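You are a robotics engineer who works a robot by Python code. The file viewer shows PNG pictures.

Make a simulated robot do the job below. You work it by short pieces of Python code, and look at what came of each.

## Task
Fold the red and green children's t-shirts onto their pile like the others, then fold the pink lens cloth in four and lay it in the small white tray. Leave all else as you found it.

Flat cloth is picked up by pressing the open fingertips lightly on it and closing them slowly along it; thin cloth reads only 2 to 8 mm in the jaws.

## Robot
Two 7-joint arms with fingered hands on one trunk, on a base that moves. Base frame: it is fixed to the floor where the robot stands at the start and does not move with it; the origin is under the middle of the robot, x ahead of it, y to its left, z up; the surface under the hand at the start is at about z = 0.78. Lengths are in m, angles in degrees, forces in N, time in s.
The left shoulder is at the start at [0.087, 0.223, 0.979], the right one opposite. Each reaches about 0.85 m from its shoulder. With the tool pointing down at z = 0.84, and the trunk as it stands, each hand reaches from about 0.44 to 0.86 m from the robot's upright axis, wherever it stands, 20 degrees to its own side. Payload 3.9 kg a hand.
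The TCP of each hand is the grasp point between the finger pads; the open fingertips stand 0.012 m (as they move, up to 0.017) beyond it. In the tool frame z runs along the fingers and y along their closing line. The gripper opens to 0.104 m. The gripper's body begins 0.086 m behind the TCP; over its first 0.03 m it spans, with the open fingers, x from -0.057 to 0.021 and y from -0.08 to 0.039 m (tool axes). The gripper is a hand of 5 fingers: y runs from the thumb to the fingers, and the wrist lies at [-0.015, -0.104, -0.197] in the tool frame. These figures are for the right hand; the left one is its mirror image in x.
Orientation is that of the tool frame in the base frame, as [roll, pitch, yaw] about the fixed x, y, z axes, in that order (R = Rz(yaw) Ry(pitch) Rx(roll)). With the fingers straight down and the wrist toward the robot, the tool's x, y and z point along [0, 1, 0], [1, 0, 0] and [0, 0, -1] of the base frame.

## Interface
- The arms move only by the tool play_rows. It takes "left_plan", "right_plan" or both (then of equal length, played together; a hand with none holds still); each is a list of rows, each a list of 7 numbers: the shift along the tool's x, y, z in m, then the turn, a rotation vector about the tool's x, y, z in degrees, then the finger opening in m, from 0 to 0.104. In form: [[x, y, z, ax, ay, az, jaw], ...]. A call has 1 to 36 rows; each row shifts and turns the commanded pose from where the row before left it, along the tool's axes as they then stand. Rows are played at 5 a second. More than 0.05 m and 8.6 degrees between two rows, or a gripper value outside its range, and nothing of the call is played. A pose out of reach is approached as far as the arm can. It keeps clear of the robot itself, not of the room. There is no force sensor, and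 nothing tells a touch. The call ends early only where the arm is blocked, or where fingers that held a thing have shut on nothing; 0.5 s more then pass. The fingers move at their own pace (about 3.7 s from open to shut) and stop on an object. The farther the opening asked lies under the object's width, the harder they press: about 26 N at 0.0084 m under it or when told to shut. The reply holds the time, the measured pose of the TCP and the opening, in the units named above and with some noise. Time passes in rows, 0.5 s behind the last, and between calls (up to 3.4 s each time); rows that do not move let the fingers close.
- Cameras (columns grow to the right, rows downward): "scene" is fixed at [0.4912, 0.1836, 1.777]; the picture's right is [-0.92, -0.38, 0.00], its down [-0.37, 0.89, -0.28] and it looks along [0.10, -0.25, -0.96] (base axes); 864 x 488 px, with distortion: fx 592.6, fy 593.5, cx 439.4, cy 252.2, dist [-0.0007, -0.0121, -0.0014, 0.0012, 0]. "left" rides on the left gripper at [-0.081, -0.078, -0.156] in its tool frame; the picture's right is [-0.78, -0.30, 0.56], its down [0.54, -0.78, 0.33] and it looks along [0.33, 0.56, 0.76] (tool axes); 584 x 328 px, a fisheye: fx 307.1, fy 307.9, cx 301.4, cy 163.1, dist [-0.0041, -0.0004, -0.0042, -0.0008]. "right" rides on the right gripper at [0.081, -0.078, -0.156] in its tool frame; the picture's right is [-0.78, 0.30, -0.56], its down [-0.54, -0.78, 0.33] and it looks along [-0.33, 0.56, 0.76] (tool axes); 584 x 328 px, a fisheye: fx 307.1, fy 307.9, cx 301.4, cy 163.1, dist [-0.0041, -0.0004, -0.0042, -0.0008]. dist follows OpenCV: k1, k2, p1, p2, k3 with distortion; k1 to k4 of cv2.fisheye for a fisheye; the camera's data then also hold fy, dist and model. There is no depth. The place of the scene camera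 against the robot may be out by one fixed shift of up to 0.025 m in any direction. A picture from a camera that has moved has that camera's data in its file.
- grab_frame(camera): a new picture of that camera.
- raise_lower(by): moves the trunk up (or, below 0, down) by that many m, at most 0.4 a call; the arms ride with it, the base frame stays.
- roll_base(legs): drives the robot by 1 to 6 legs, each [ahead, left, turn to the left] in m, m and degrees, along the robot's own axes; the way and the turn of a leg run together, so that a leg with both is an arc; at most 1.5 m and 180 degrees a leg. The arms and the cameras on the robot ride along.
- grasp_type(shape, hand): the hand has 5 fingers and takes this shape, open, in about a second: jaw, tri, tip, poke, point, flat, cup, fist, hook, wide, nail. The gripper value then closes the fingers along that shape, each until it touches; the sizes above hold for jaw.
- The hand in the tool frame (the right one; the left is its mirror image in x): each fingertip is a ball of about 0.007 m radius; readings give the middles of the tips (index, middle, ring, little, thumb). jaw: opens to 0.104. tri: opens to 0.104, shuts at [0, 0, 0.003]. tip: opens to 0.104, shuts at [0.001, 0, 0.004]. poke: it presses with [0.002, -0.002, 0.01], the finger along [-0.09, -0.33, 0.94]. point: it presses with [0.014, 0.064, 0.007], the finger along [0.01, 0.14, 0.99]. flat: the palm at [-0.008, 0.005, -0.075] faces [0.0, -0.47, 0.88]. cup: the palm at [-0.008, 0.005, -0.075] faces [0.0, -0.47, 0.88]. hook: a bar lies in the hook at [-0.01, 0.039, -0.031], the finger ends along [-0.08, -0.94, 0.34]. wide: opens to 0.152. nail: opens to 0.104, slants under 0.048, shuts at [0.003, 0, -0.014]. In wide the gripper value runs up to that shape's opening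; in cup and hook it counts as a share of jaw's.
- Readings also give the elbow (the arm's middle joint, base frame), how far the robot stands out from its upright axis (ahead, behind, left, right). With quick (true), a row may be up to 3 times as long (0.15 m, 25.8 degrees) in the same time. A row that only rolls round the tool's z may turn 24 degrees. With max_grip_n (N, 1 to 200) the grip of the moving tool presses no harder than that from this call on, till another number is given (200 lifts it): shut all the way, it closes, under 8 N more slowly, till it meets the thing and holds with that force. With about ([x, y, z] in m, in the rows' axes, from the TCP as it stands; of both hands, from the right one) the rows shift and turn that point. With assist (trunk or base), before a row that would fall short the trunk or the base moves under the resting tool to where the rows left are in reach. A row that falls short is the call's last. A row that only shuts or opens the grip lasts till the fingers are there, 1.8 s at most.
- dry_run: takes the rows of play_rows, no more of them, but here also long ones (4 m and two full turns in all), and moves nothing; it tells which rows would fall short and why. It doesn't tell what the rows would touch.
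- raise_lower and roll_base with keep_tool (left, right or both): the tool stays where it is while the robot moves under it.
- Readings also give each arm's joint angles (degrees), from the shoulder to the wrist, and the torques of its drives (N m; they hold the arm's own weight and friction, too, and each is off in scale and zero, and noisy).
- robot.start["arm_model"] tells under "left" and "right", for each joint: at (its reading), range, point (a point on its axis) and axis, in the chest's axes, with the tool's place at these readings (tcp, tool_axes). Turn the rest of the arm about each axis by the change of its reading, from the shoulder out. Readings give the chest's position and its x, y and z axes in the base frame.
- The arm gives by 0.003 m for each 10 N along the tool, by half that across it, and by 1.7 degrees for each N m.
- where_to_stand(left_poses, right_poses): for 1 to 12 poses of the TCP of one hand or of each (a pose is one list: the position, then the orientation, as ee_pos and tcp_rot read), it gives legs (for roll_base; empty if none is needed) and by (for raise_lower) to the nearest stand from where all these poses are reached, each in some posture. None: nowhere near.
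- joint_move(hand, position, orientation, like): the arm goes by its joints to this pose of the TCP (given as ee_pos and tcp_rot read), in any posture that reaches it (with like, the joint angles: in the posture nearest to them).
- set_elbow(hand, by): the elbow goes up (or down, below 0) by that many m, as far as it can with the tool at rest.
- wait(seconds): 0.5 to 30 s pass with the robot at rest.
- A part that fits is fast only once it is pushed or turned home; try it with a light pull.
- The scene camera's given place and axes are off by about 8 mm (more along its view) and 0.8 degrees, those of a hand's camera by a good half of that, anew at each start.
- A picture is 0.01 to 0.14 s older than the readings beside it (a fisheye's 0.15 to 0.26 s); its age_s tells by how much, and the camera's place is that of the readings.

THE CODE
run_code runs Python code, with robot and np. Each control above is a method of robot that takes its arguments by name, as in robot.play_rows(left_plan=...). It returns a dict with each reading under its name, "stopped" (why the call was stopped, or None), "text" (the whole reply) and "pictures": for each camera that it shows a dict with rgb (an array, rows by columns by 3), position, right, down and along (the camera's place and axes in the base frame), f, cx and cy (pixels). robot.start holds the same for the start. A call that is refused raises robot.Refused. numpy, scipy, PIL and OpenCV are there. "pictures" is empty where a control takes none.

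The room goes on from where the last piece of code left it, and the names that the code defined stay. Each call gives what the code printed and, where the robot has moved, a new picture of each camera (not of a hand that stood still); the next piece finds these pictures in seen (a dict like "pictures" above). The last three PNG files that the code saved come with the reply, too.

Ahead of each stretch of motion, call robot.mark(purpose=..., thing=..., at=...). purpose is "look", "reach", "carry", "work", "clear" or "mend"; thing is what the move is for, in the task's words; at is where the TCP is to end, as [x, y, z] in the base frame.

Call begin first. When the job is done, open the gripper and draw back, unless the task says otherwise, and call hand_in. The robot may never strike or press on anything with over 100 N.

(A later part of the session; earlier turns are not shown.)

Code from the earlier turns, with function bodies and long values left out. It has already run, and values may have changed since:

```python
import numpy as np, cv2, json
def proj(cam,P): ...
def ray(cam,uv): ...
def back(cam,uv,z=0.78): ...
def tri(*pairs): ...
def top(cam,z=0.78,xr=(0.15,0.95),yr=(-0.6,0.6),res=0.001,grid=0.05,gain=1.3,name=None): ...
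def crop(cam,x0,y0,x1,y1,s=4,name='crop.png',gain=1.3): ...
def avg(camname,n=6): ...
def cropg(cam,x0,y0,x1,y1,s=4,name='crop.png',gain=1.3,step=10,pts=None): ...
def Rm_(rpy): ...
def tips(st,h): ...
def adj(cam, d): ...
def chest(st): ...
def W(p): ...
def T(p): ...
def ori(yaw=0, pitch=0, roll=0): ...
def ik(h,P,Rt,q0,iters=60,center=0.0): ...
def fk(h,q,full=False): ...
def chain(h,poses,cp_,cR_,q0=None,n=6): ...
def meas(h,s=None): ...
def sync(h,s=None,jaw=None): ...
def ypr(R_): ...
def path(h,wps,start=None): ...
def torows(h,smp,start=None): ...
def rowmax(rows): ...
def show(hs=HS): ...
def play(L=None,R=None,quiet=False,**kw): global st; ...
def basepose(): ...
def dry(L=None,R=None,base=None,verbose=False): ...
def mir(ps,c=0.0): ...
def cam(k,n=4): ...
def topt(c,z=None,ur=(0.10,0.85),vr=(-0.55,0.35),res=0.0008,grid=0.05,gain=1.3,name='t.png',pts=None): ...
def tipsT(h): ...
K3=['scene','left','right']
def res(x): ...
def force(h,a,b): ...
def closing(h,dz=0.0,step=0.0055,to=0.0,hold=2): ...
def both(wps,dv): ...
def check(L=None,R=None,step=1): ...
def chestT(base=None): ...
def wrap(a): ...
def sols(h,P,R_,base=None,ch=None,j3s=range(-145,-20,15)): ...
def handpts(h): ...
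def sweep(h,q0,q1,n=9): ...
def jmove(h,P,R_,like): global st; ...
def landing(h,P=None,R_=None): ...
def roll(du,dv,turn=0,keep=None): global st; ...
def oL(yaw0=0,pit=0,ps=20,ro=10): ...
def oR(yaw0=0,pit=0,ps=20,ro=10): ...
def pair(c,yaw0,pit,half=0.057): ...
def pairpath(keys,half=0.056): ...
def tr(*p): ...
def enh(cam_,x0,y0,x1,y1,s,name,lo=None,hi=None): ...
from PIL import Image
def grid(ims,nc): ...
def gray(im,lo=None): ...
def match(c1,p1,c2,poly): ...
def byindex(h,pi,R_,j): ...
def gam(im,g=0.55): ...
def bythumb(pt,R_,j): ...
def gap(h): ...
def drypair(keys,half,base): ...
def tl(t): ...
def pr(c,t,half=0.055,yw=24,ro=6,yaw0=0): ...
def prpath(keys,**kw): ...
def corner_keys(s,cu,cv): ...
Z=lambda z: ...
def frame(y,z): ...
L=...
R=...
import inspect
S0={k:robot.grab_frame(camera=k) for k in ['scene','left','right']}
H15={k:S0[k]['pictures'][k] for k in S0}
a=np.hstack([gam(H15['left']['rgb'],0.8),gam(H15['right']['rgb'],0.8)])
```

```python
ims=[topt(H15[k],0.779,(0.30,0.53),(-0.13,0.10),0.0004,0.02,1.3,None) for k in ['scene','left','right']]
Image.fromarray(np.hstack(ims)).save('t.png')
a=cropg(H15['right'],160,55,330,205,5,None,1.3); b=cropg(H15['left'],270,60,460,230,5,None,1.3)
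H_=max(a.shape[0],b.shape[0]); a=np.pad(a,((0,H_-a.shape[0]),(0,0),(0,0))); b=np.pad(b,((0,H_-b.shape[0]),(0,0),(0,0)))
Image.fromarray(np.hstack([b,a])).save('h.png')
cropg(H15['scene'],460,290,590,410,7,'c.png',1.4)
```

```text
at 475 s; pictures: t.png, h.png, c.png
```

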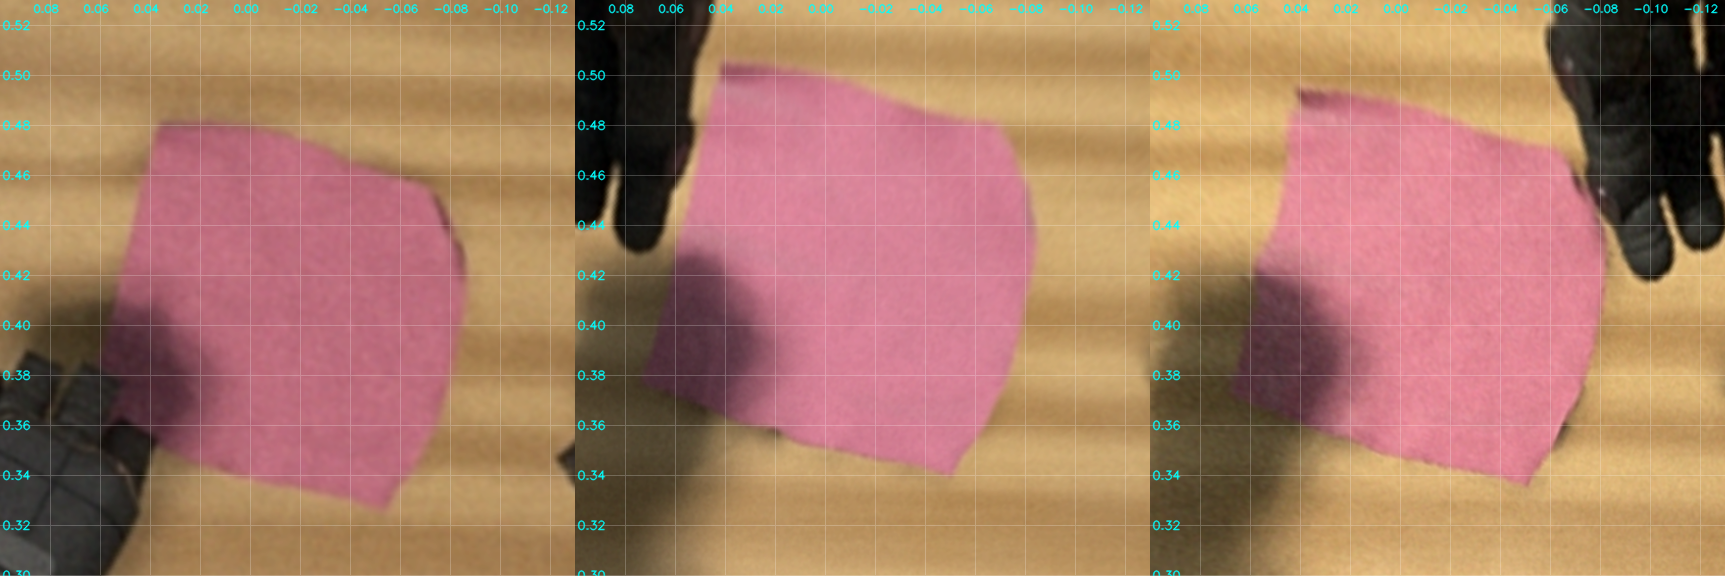

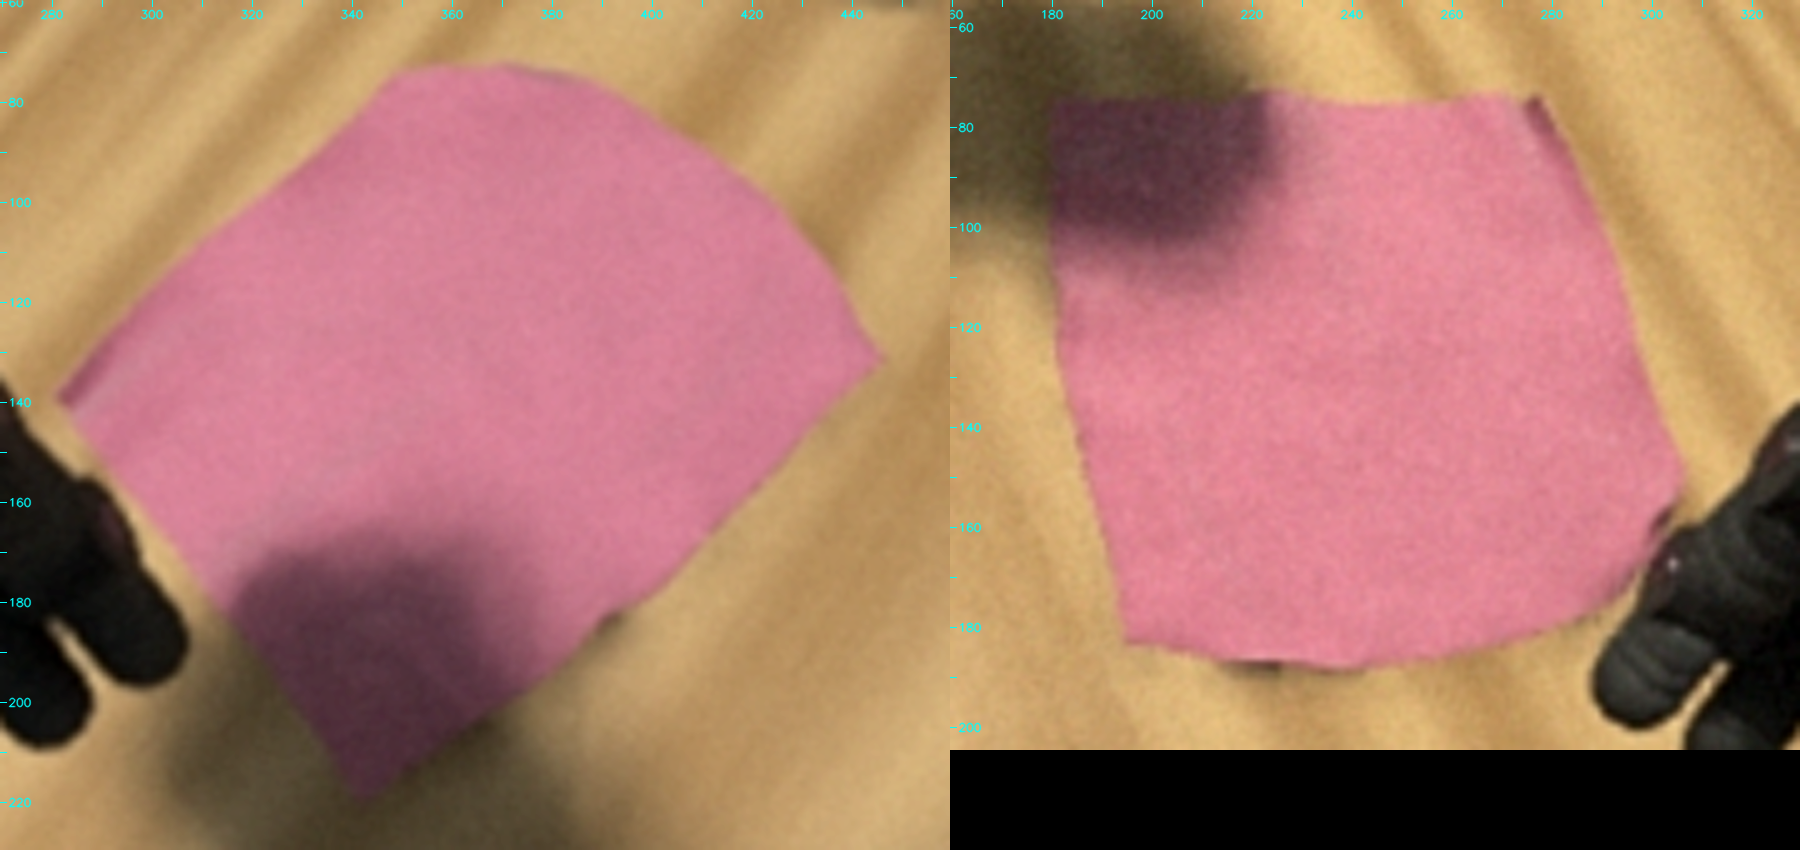

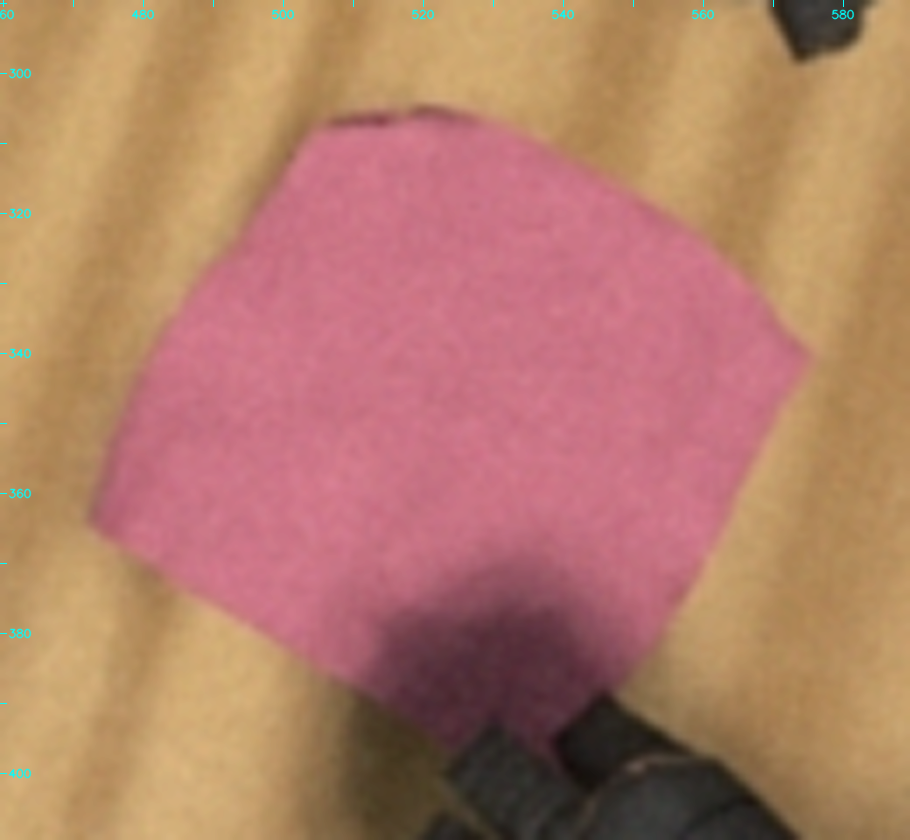

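```python
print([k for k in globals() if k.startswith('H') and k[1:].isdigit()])
c0=robot.start['pictures']['scene']
im0=topt(c0,0.779,(0.15,0.82),(-0.52,0.32),0.0008,0.05,1.3,'t.png')
def pinkmask(rgb):
    r,g,b=[rgb[...,i].astype(float) for i in range(3)]
    return ((r>g*1.25)&(b>g*1.03)&(r>60)).astype(np.uint8)
m=pinkmask(c0['rgb']); n,lab,stt,cen=cv2.connectedComponentsWithStats(m); 
for i in range(1,n):
    if stt[i,4]>300: print(stt[i],cen[i])
```

```text
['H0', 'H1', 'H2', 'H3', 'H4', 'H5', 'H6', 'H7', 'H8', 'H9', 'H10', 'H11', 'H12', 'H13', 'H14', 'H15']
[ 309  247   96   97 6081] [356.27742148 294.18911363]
at 475 s; pictures: t.png
```

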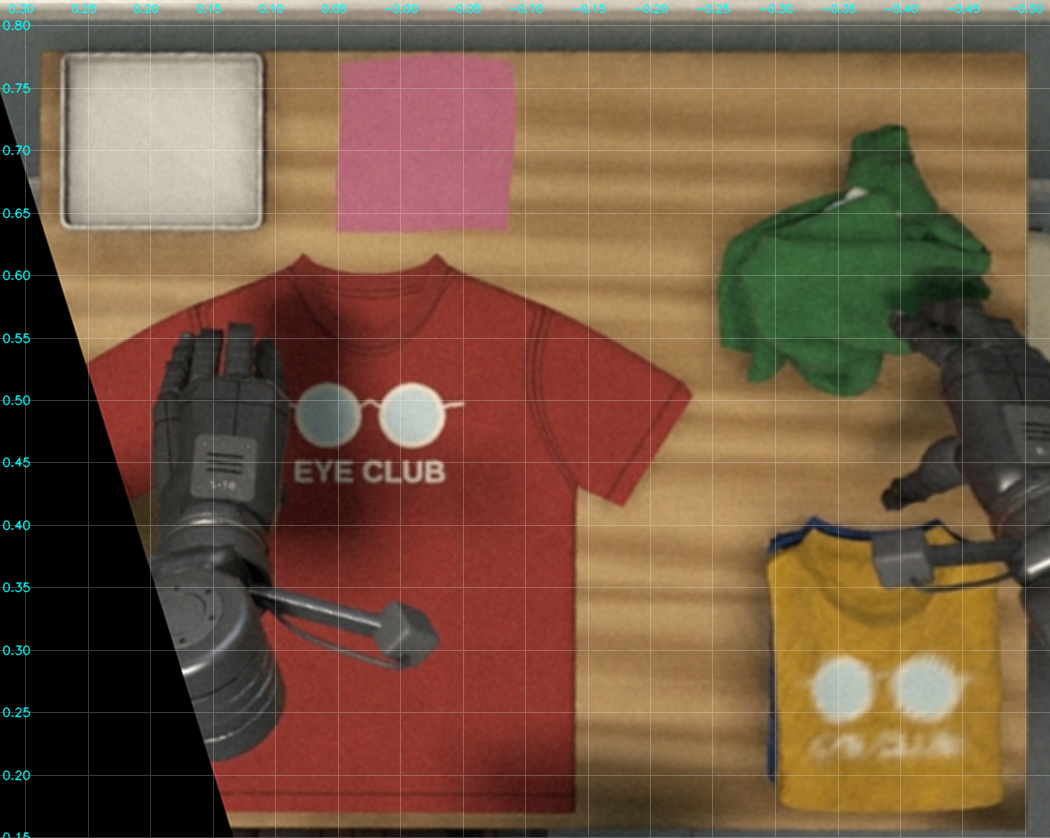

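```python
def outline(c,z=0.779,minarea=300,pm=pinkmask):
    m=pm(cv2.GaussianBlur(c['rgb'],(3,3),0.7))
    cs,_=cv2.findContours(m,cv2.RETR_EXTERNAL,cv2.CHAIN_APPROX_NONE); cn=max(cs,key=cv2.contourArea)[:,0,:].astype(float)
    P=np.array([T(back(c,p,z)) for p in cn]); return cn,P
def pm2(rgb):
    r,g,b=[rgb[...,i].astype(float) for i in range(3)]
    return ((r>g*1.2)&(b>g*0.98)&(r>35)).astype(np.uint8)
for nm,c in [('start',c0),('scene',H15['scene']),('left',H15['left']),('right',H15['right'])]:
    cn,P=outline(c,pm=pm2); print(nm,cv2.contourArea((P[:,:2]*1000).astype(np.float32)), cv2.minAreaRect((P[:,:2]*1000).astype(np.float32)))
L_,R_=H15['left'],H15['right']
for nm,a,b in [('A',(446.5,131.5),(194.5,183)),('B',(342,220),(179,74.5)),('C',(281,140),(277,73.5)),('D1',(348,74),(306,150))]:
    print(nm,tr((L_,a),(R_,b)))
```

```text
Traceback (most recent call last):
  File "code176", line 10, in <module>
    cn,P=outline(c,pm=pm2); print(nm,cv2.contourArea((P[:,:2]*1000).astype(np.float32)), cv2.minAreaRect((P[:,:2]*1000).astype(np.float32)))
                                     ~~~~~~~~~~~~~~~^^^^^^^^^^^^^^^^^^^^^^^^^^^^^^^^^^^
cv2.error: OpenCV(4.12.0) /io/opencv/modules/imgproc/src/shapedescr.cpp:315: error: (-215:Assertion failed) npoints >= 0 && (depth == CV_32F || depth == CV_32S) in function 'contourArea'
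at 475 s; pictures: none, as the robot has not moved
```

```python
def outline(c,z=0.779,minarea=300,pm=pm2):
    m=pm(cv2.GaussianBlur(c['rgb'],(3,3),0.7))
    cs,_=cv2.findContours(m,cv2.RETR_EXTERNAL,cv2.CHAIN_APPROX_NONE); cn=max(cs,key=cv2.contourArea)[:,0,:].astype(float)
    P=np.array([np.ravel(T(np.ravel(back(c,p,z)))) for p in cn]); return cn,P
for nm,c in [('start',c0),('scene',H15['scene']),('left',H15['left']),('right',H15['right'])]:
    cn,P=outline(c,pm=pinkmask); Q=np.ascontiguousarray((P[:,:2]*1000).astype(np.float32)); print(nm,cv2.contourArea(Q), cv2.minAreaRect(Q))
L_,R_=H15['left'],H15['right']
for nm,a,b in [('A',(446.5,131.5),(194.5,183)),('B',(342,220),(179,74.5)),('C',(281,140),(277,73.5)),('D1',(348,74),(306,150))]:
    print(nm,tr((L_,a),(R_,b)))
print(T(L_['position']),T(R_['position']))
```

```text
start 17773.88416695642 ((705.4636840820312, -20.302627563476562), (137.91476440429688, 140.0349578857422), 88.62841033935547)
scene 15352.204832071624 ((405.4212951660156, -15.036178588867188), (133.98463439941406, 133.4141845703125), 76.47770690917969)
left 17735.14788130908 ((422.14898681640625, -10.7774658203125), (138.9063720703125, 142.14878845214844), 76.42365264892578)
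right 16123.156195533269 ((414.81884765625, -11.776718139648438), (135.4450225830078, 133.84735107421875), 76.29338836669922)
[ 0.3378 -0.0502  0.7785] [[1.6, 1.0], [1.7, -0.9]]
A [ 0.3377787  -0.05021151  0.7785106 ]
[0.3773 0.0735 0.7728] [[2.1, 1.5], [2.0, -1.0]]
B [0.37730223 0.07354051 0.77280698]
[0.4977 0.0425 0.78  ] [[2.2, 1.6], [2.1, -1.4]]
C [0.49769688 0.04254107 0.77996407]
[ 0.4701 -0.0642  0.7847] [[3.4, 2.3], [3.6, -2.4]]
D1 [ 0.47007999 -0.06415557  0.78466584]
[0.24664435 0.06776138 1.0373    ] [ 0.2449081  -0.11960026  1.036     ]
at 475 s; pictures: none, as the robot has not moved
```

```python
def tile(keys,name):
    ims=[]
    for k in keys:
        Hh=globals()[k]
        for c in ['left','right']:
            if isinstance(Hh,dict) and c in Hh:
                im=gam(Hh[c]['rgb'],0.75).copy(); cv2.putText(im,k+' '+c,(5,20),0,0.6,(255,255,0),2); ims.append(im)
    Image.fromarray(grid(ims,3)).save(name)
tile(['H0','H1','H2','H3','H4'],'a.png'); tile(['H5','H6','H7','H8','H9'],'b.png'); tile(['H10','H11','H12','H13','H14'],'c.png')
```

```text
at 475 s; pictures: a.png, b.png, c.png
```

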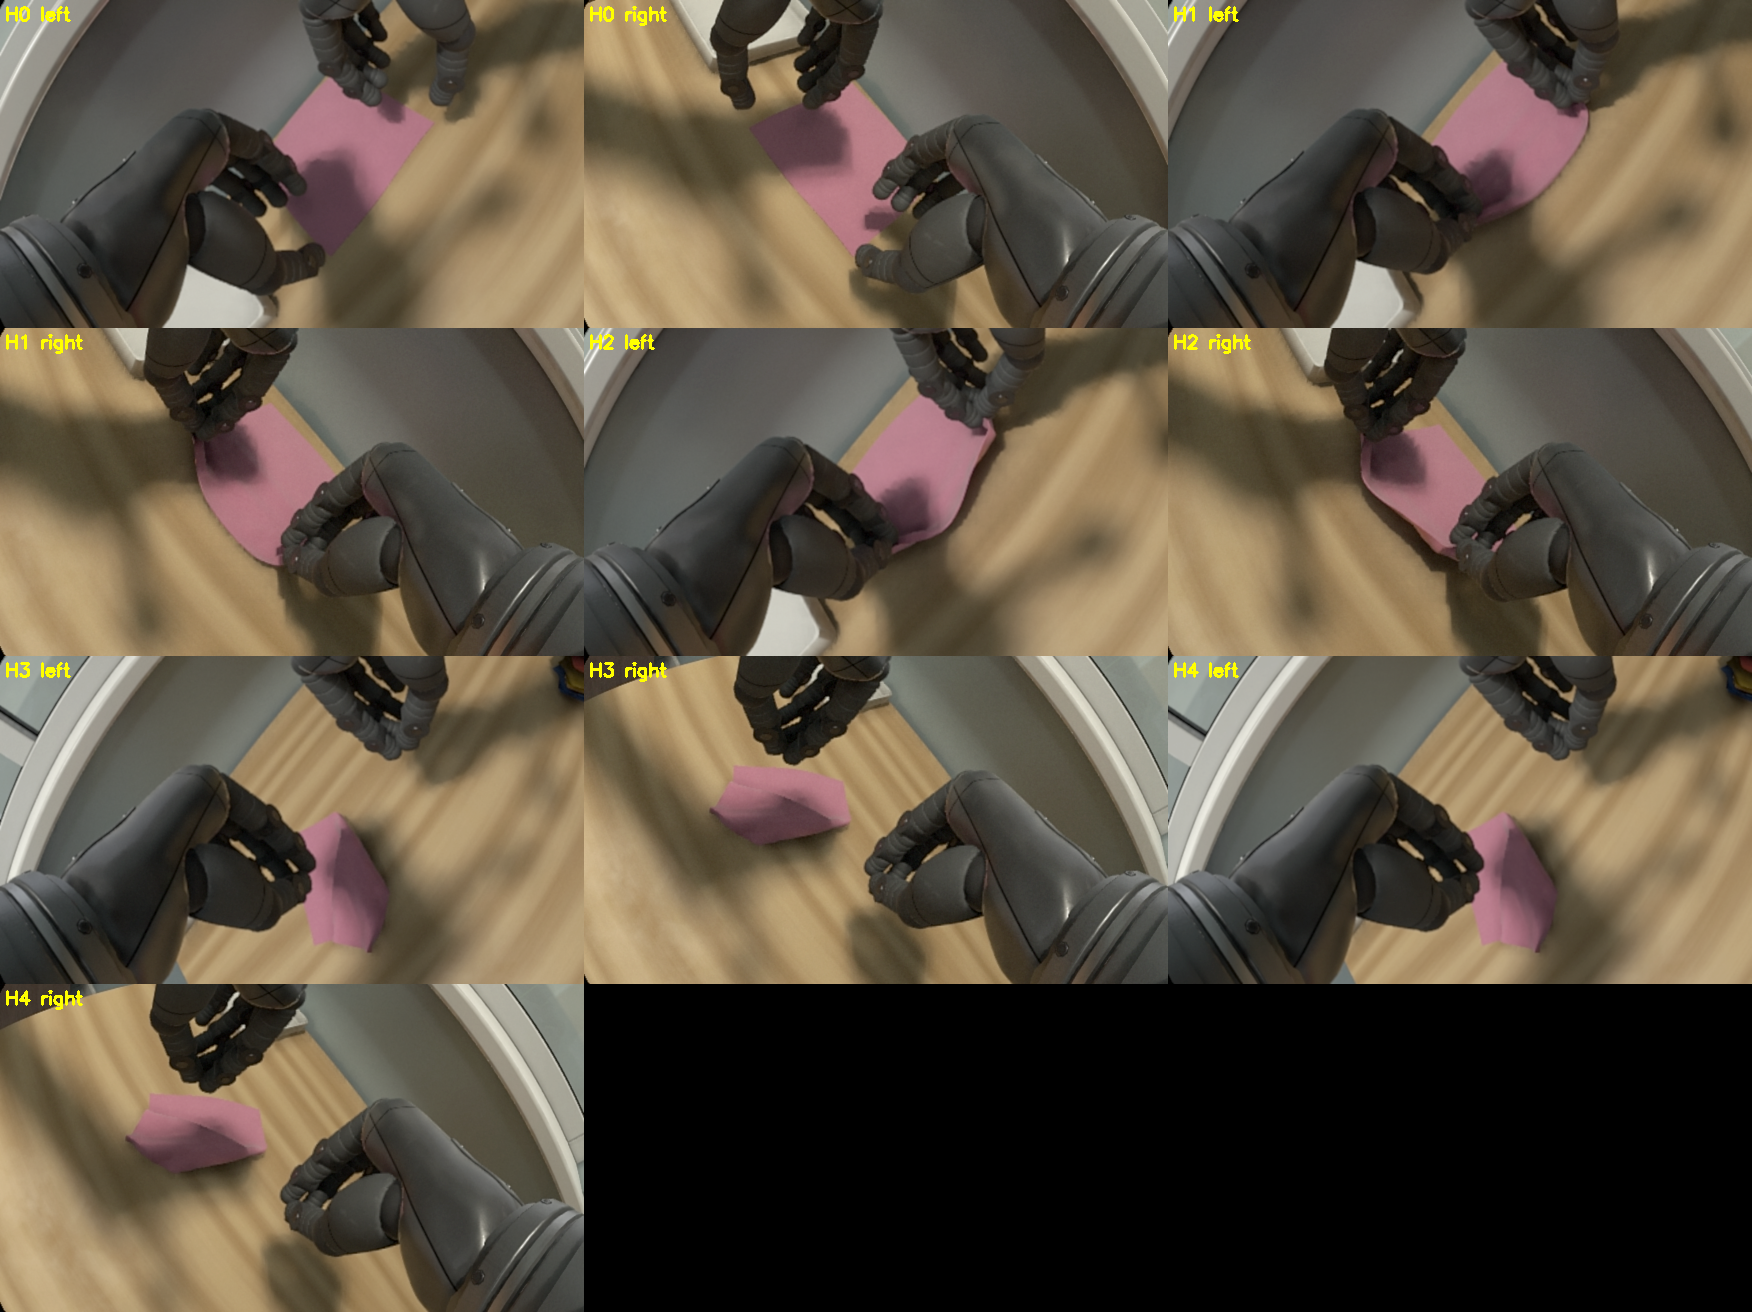

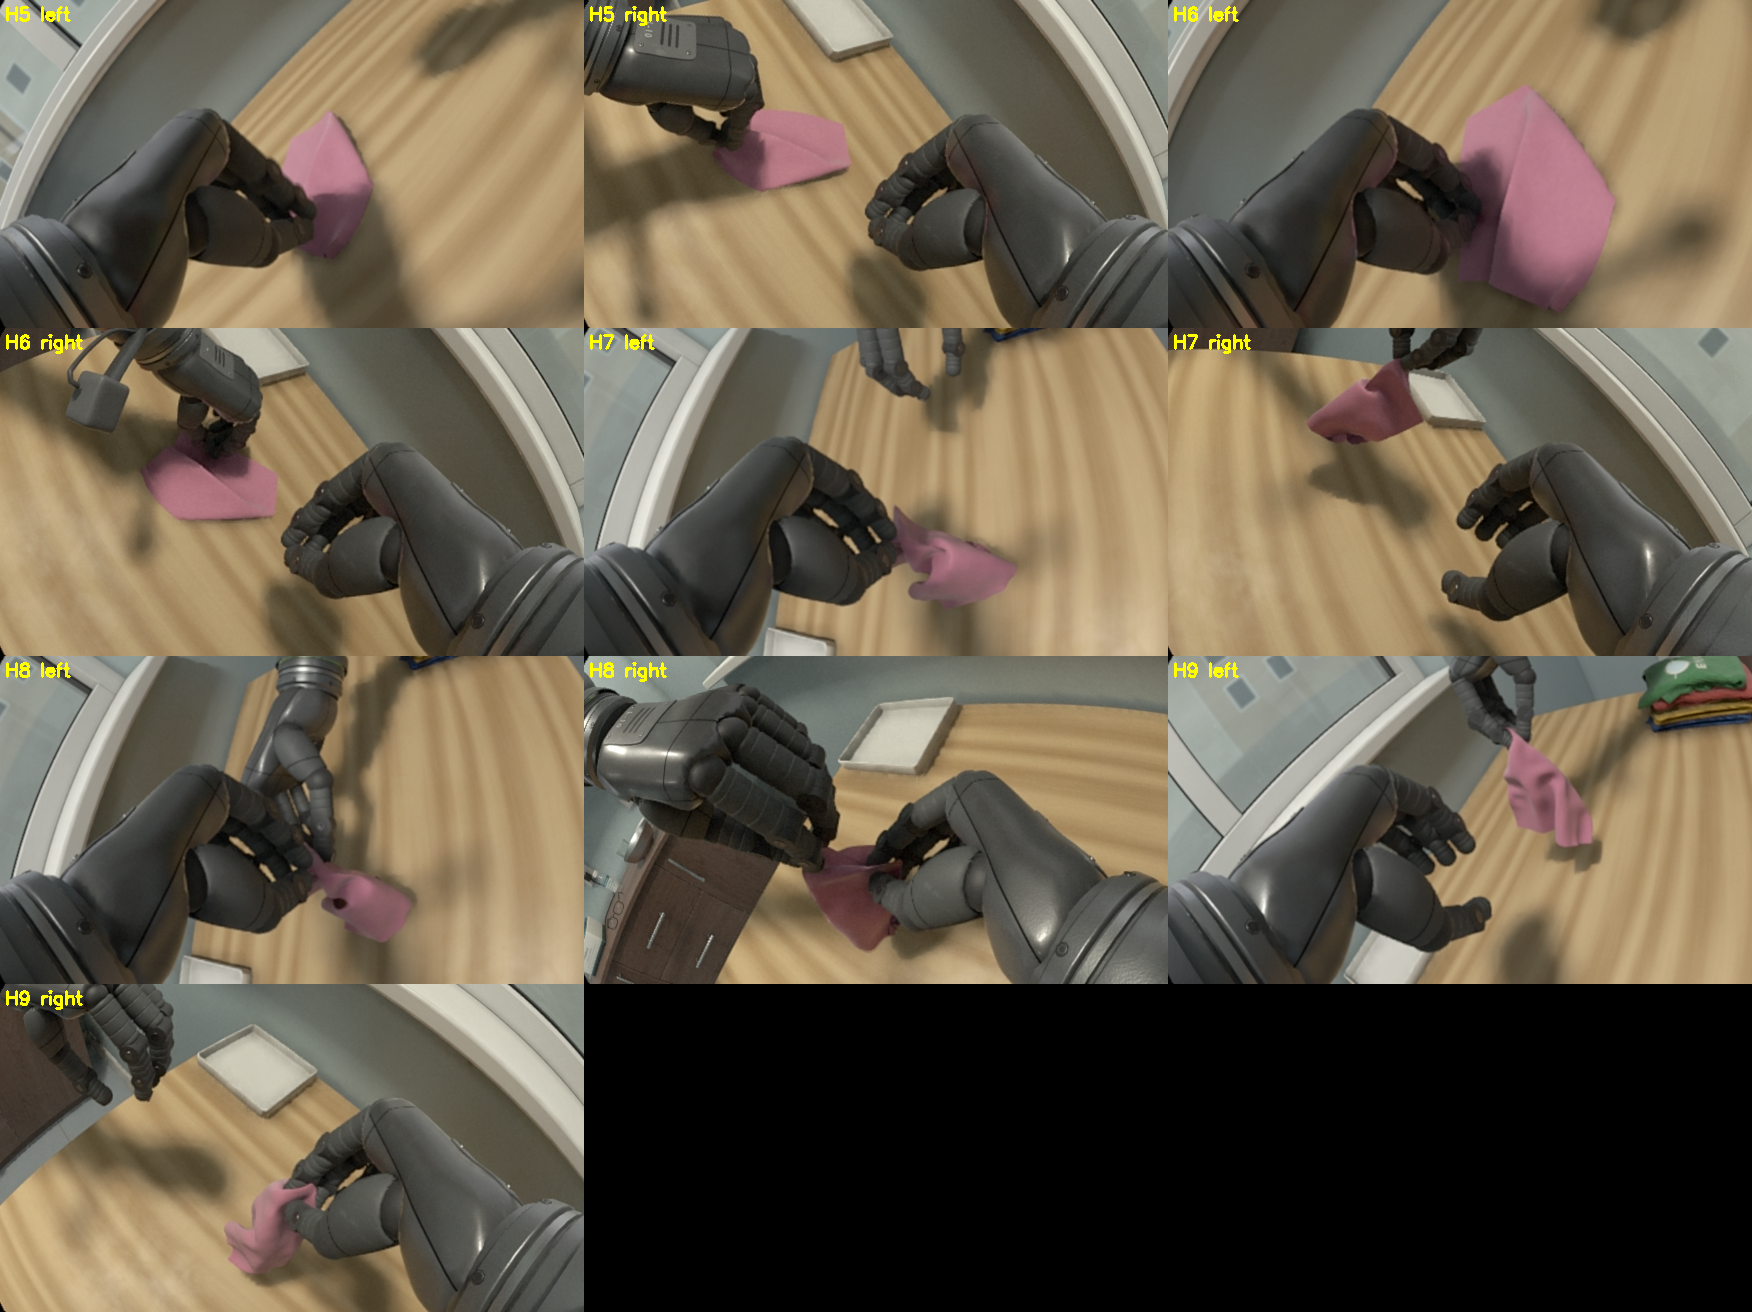

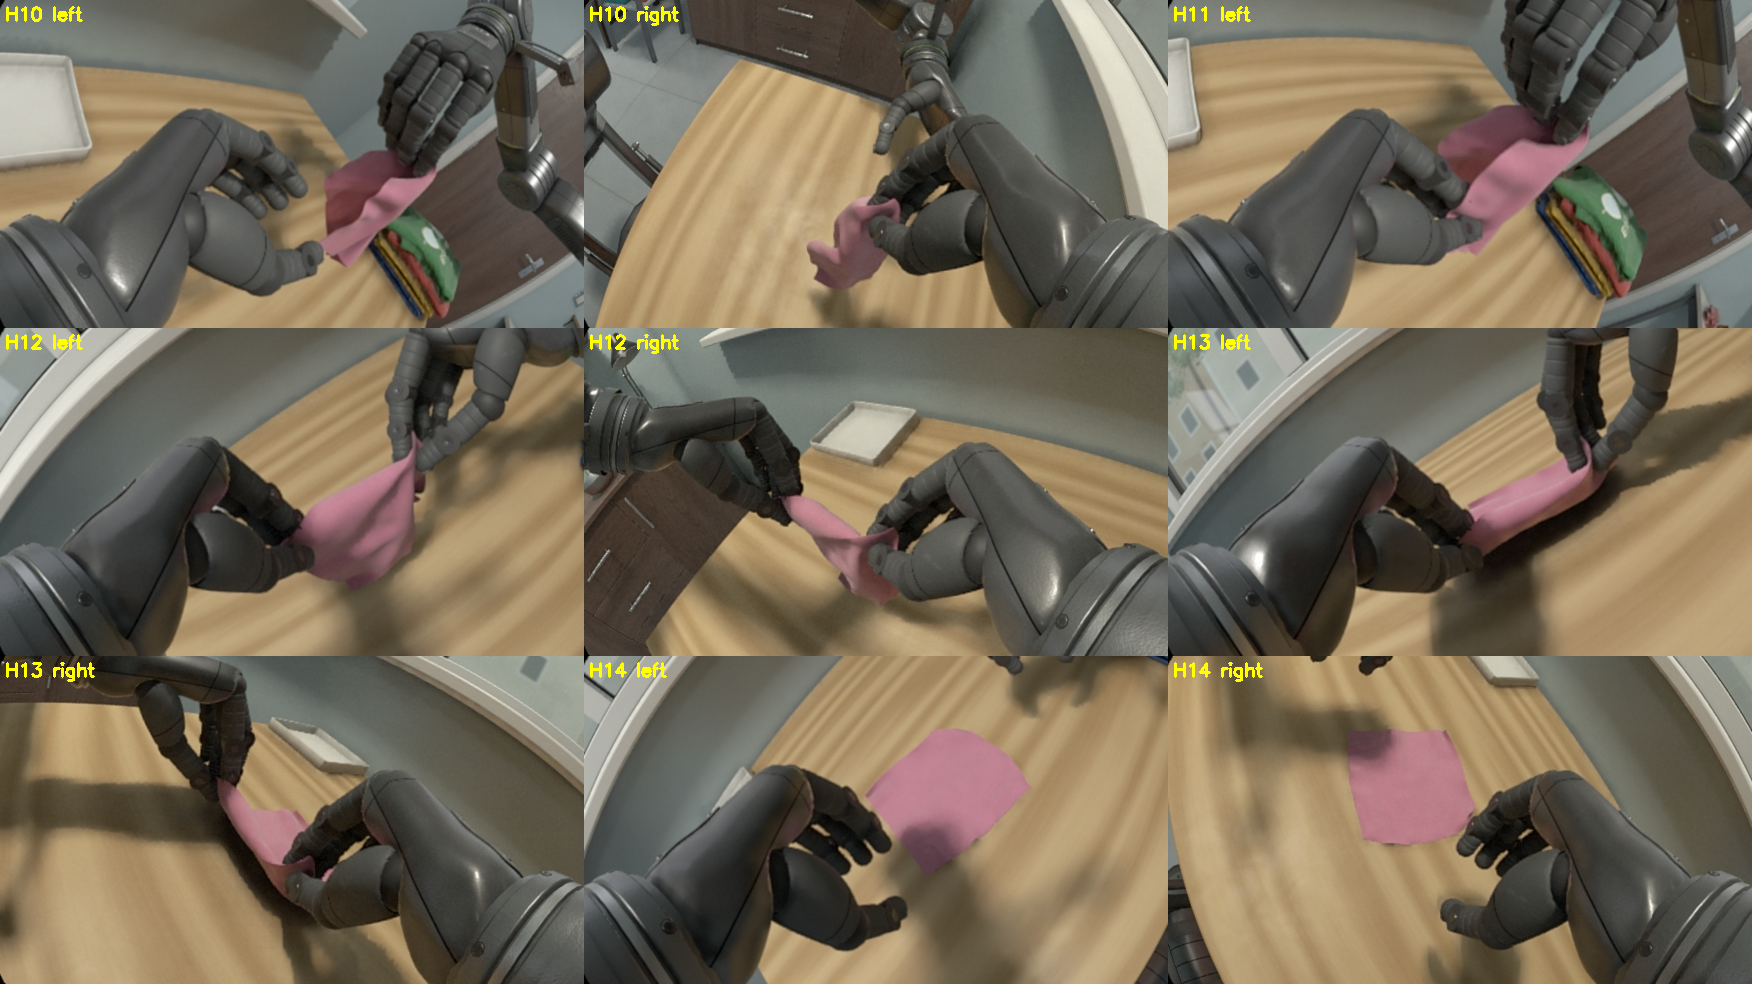

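```python
c=np.array([0.4145,-0.011,0])
dry(L=[(c+[0,0,0.80],ori(-15,1.3,0)),(c+[0,0,0.787],ori(-15,2,0)),(c+[0.03,0.02,0.86],ori(-8,25,0)),([0.47,0.03,0.83],ori(0,38,0)),([0.43,0.03,0.795],ori(0,38,0))])
dry(L=[(c+[0,0,0.80],ori(-15,1.3,0)),(c+[0,0,0.787],ori(-15,2,0)),(c+[0.03,0.02,0.86],ori(-8,25,0)),([0.52,0.05,0.83],ori(-5,40,0)),([0.48,0.05,0.795],ori(-5,40,0))])
dry(L=[([0.48,0.05,0.84],ori(-45,2,0)),([0.49,0.05,0.787],ori(-95,2,0)),([0.6,0.12,0.88],ori(-50,20,0)),([0.73,0.2,0.84],ori(-10,35,0)),([0.69,0.2,0.80],ori(-10,35,0))])
dry(R=[([0.42,-0.19,0.90],ori(55,2,3)),([0.47,-0.20,0.90],ori(70,2,0))])
show()
```

```text
None | every row is in reach
None | every row is in reach
None | every row is in reach
None | every row is in reach
left pos [0.3503 0.0854 0.8758] ypr [-28.4   1.7  -5.9] err mm [0.3 0.4 0.8] open 0.0307 q [ 58  64 -88 140  26 -59  68] elbow [0.22 0.46 1.11]
right pos [ 0.3499 -0.1247  0.8755] ypr [35.8  2.1  5.8] err mm [-0.1  0.3  0.5] open 0.0304 q [ 30  42 -52 131  38 -71  29] elbow [ 0.13 -0.47  0.98]
t 474.7 stopped None chest [-0.0023, -0.027, 1.2013]
at 475 s; pictures: scene
```

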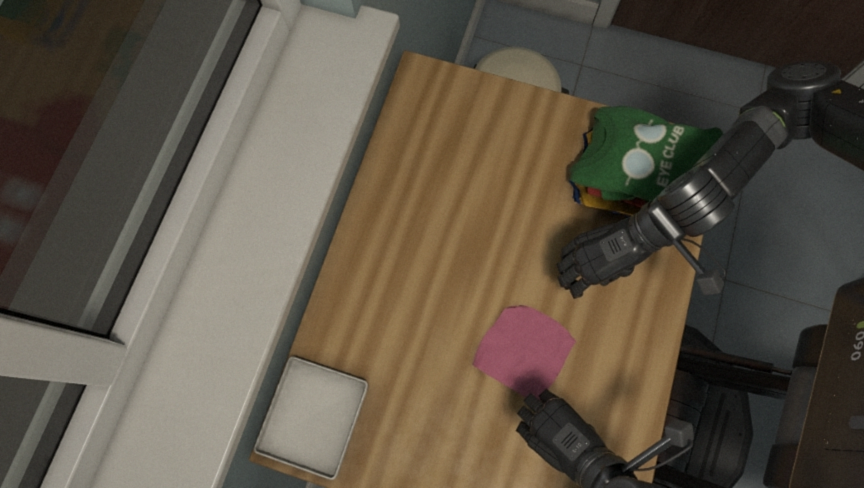

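```python
robot.mark(purpose='reach',thing='pink lens cloth',at=W([0.4145,-0.011,0.80]).tolist())
Lp=path('left',[(3,(0.362,0.068,0.873),ori(-25,2,-4.5),0.036),(5,(0.405,0.002,0.84),ori(-17,1.5,-1),0.048),(4,(0.4145,-0.011,0.80),ori(-15,1.3,0),0.05)])
Rp=path('right',[(4,(0.39,-0.18,0.893),ori(50,2,4),0.03),(5,(0.46,-0.195,0.895),ori(68,2,0),0.03)])
if check(Lp,Rp): play(Lp,Rp)
```

```text
dry: every row is in reach
left pos [ 0.4138 -0.0108  0.8008] ypr [-15.2   1.5  -0.1] err mm [-0.7  0.2  0.8] open 0.0496 q [ 55  33 -91 117  15 -77  81] elbow [0.3  0.33 1.03]
right pos [ 0.4602 -0.1943  0.8957] ypr [67.7  2.4 -0.1] err mm [0.2 0.7 0.7] open 0.0304 q [ 48  42 -50 101  80 -67 -30] elbow [ 0.19 -0.48  1.04]
t 478.1 stopped None chest [-0.0011, -0.028, 1.201]
at 478 s; pictures: scene, right, left
```

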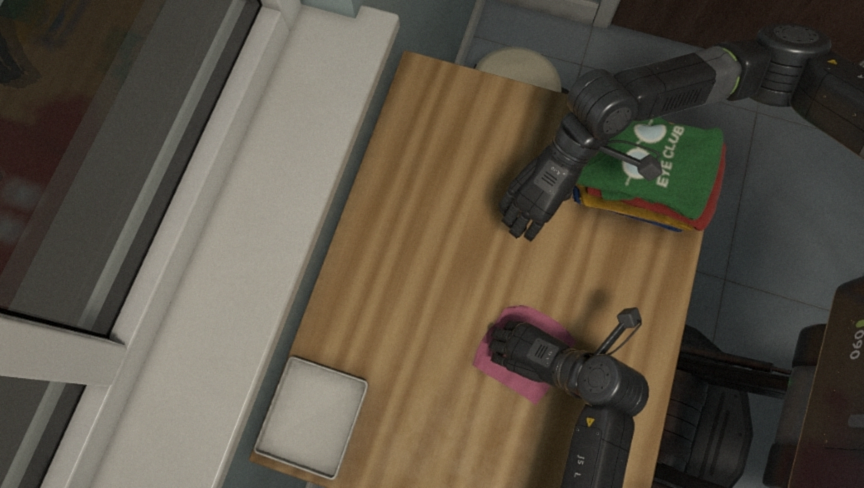

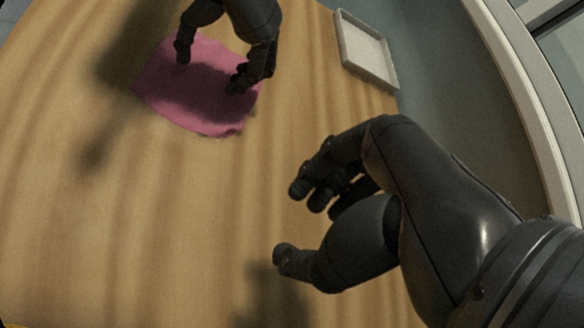

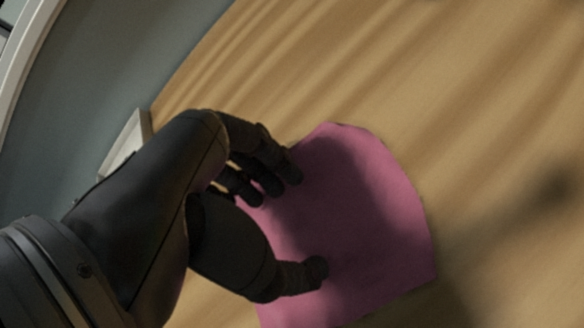

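```python
H16={k:seen[k] for k in seen}
tp=tipsT('left'); print(np.round(tp,4))
ims=[topt(H16[k],0.779,(0.30,0.53),(-0.13,0.10),0.0004,0.02,1.6,None,pts=tp) for k in ['scene','left','right']]
Image.fromarray(np.hstack(ims)).save('t.png')
a=cropg(H16['right'],120,10,290,150,6,None,1.6); b=cropg(H16['left'],240,110,450,328,4,None,1.6)
H_=max(a.shape[0],b.shape[0]); a=np.pad(a,((0,H_-a.shape[0]),(0,0),(0,0))); b=np.pad(b,((0,H_-b.shape[0]),(0,0),(0,0)))
Image.fromarray(np.hstack([b,a])).save('h.png')
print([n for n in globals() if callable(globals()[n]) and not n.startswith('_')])
```

```text
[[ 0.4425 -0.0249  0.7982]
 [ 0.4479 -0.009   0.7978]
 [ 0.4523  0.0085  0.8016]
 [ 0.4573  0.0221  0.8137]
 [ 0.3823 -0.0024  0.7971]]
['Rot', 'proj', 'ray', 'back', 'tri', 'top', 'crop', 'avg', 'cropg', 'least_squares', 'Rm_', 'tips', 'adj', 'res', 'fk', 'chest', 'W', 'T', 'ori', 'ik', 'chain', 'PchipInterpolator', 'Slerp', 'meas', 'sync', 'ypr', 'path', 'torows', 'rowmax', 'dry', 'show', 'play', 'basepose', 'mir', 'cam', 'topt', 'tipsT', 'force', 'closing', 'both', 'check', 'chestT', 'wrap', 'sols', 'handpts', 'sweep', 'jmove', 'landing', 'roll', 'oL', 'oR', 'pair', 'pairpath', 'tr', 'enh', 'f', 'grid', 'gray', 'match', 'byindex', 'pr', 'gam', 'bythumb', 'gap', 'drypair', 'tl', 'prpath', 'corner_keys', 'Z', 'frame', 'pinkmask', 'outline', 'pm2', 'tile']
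at 478 s; pictures: t.png, h.png
```

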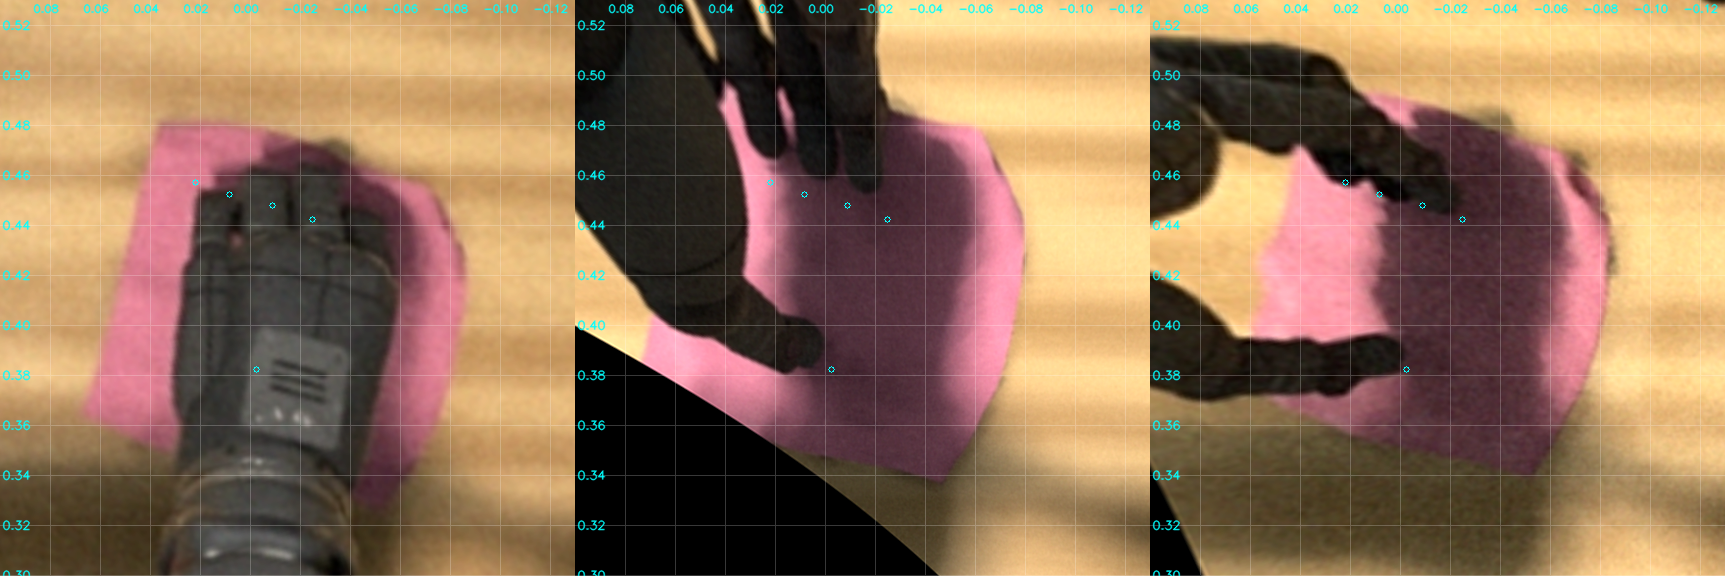

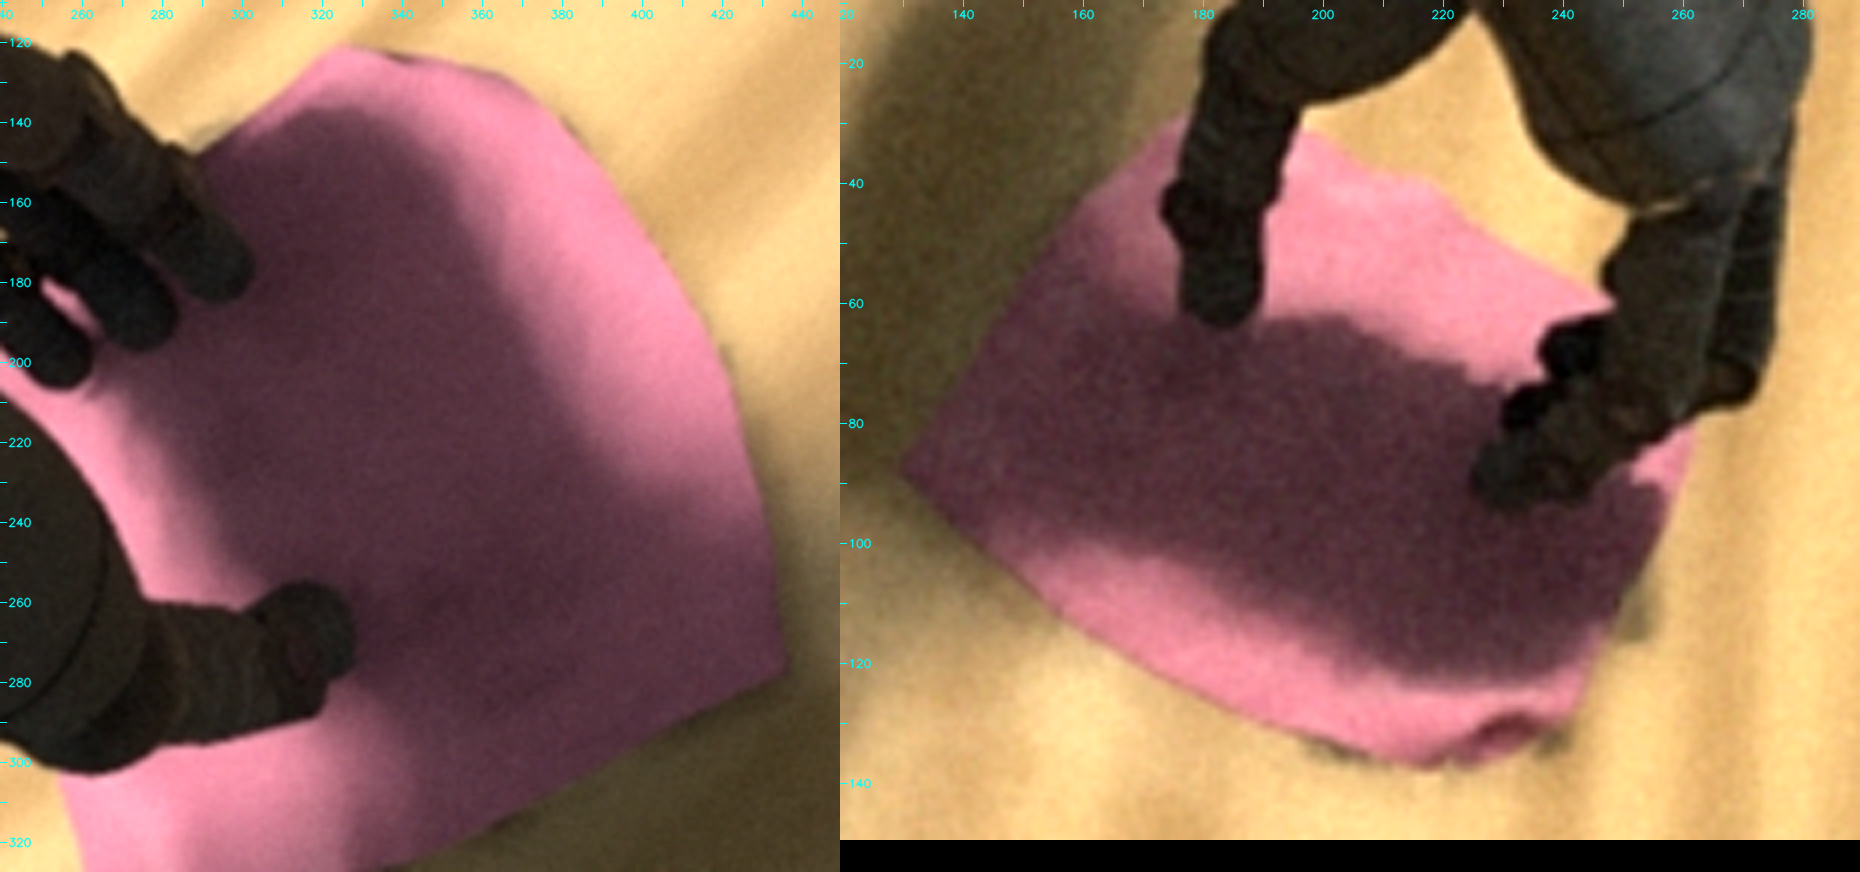

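```python
c=np.array([0.417,-0.0117,0])
robot.mark(purpose='reach',thing='pink lens cloth',at=W(c+[0,0,0.7872]).tolist())
Lp=path('left',[(2,c+[0,0,0.791],ori(-15,1.3,0),0.05),(2,c+[0,0,0.7872],ori(-15,1.3,0),0.05),(1,None,None,None),(8,c+[0,0,0.7872],ori(-15,2.2,0),0.02)])
play(Lp,max_grip_n=12)
print(np.round(tipsT('left'),4))
```

```text
left pos [ 0.4177 -0.0122  0.7907] ypr [-15.2   2.5   0. ] err mm [ 0.7 -0.5  3.5] open 0.0166 q [ 53  33 -91 115  13 -76  81] elbow [0.29 0.33 1.03]
t 481.2 stopped None chest [-0.0014, -0.0282, 1.201]
[[ 0.4274 -0.0207  0.7882]
 [ 0.4341 -0.0054  0.7878]
 [ 0.4356  0.0116  0.7901]
 [ 0.4416  0.0256  0.8028]
 [ 0.4087 -0.0102  0.789 ]]
at 481 s; pictures: scene, left
```

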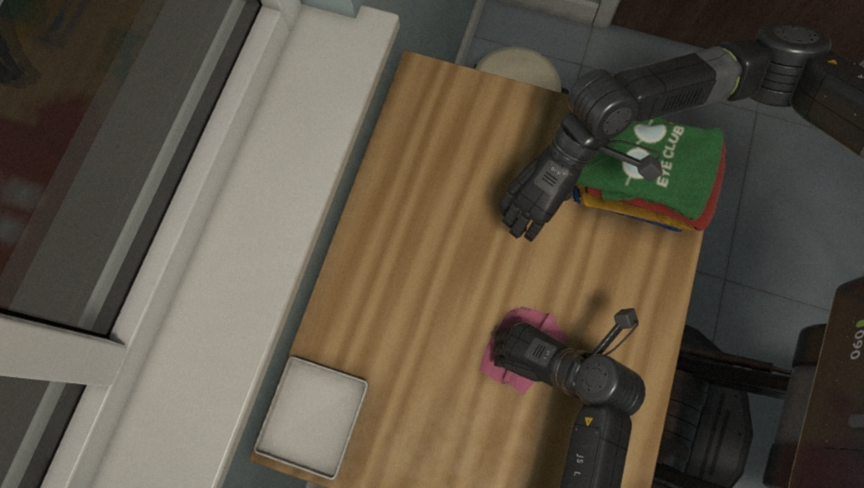

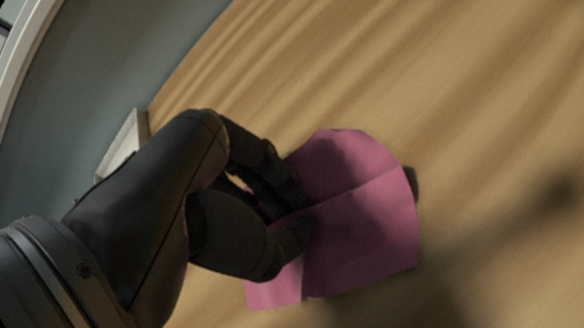

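```python
def snap():
    return {k:robot.grab_frame(camera=k)['pictures'][k] for k in ['scene','left','right']}
def side(ims,name):
    H_=max(i.shape[0] for i in ims); Image.fromarray(np.hstack([np.pad(i,((0,H_-i.shape[0]),(0,0),(0,0))) for i in ims])).save(name)
H17=snap()
side([cropg(H17['left'],230,100,460,328,4,None,1.8),cropg(H17['right'],120,10,290,150,6,None,1.8)],'h.png')
```

```text
at 481 s; pictures: h.png
```

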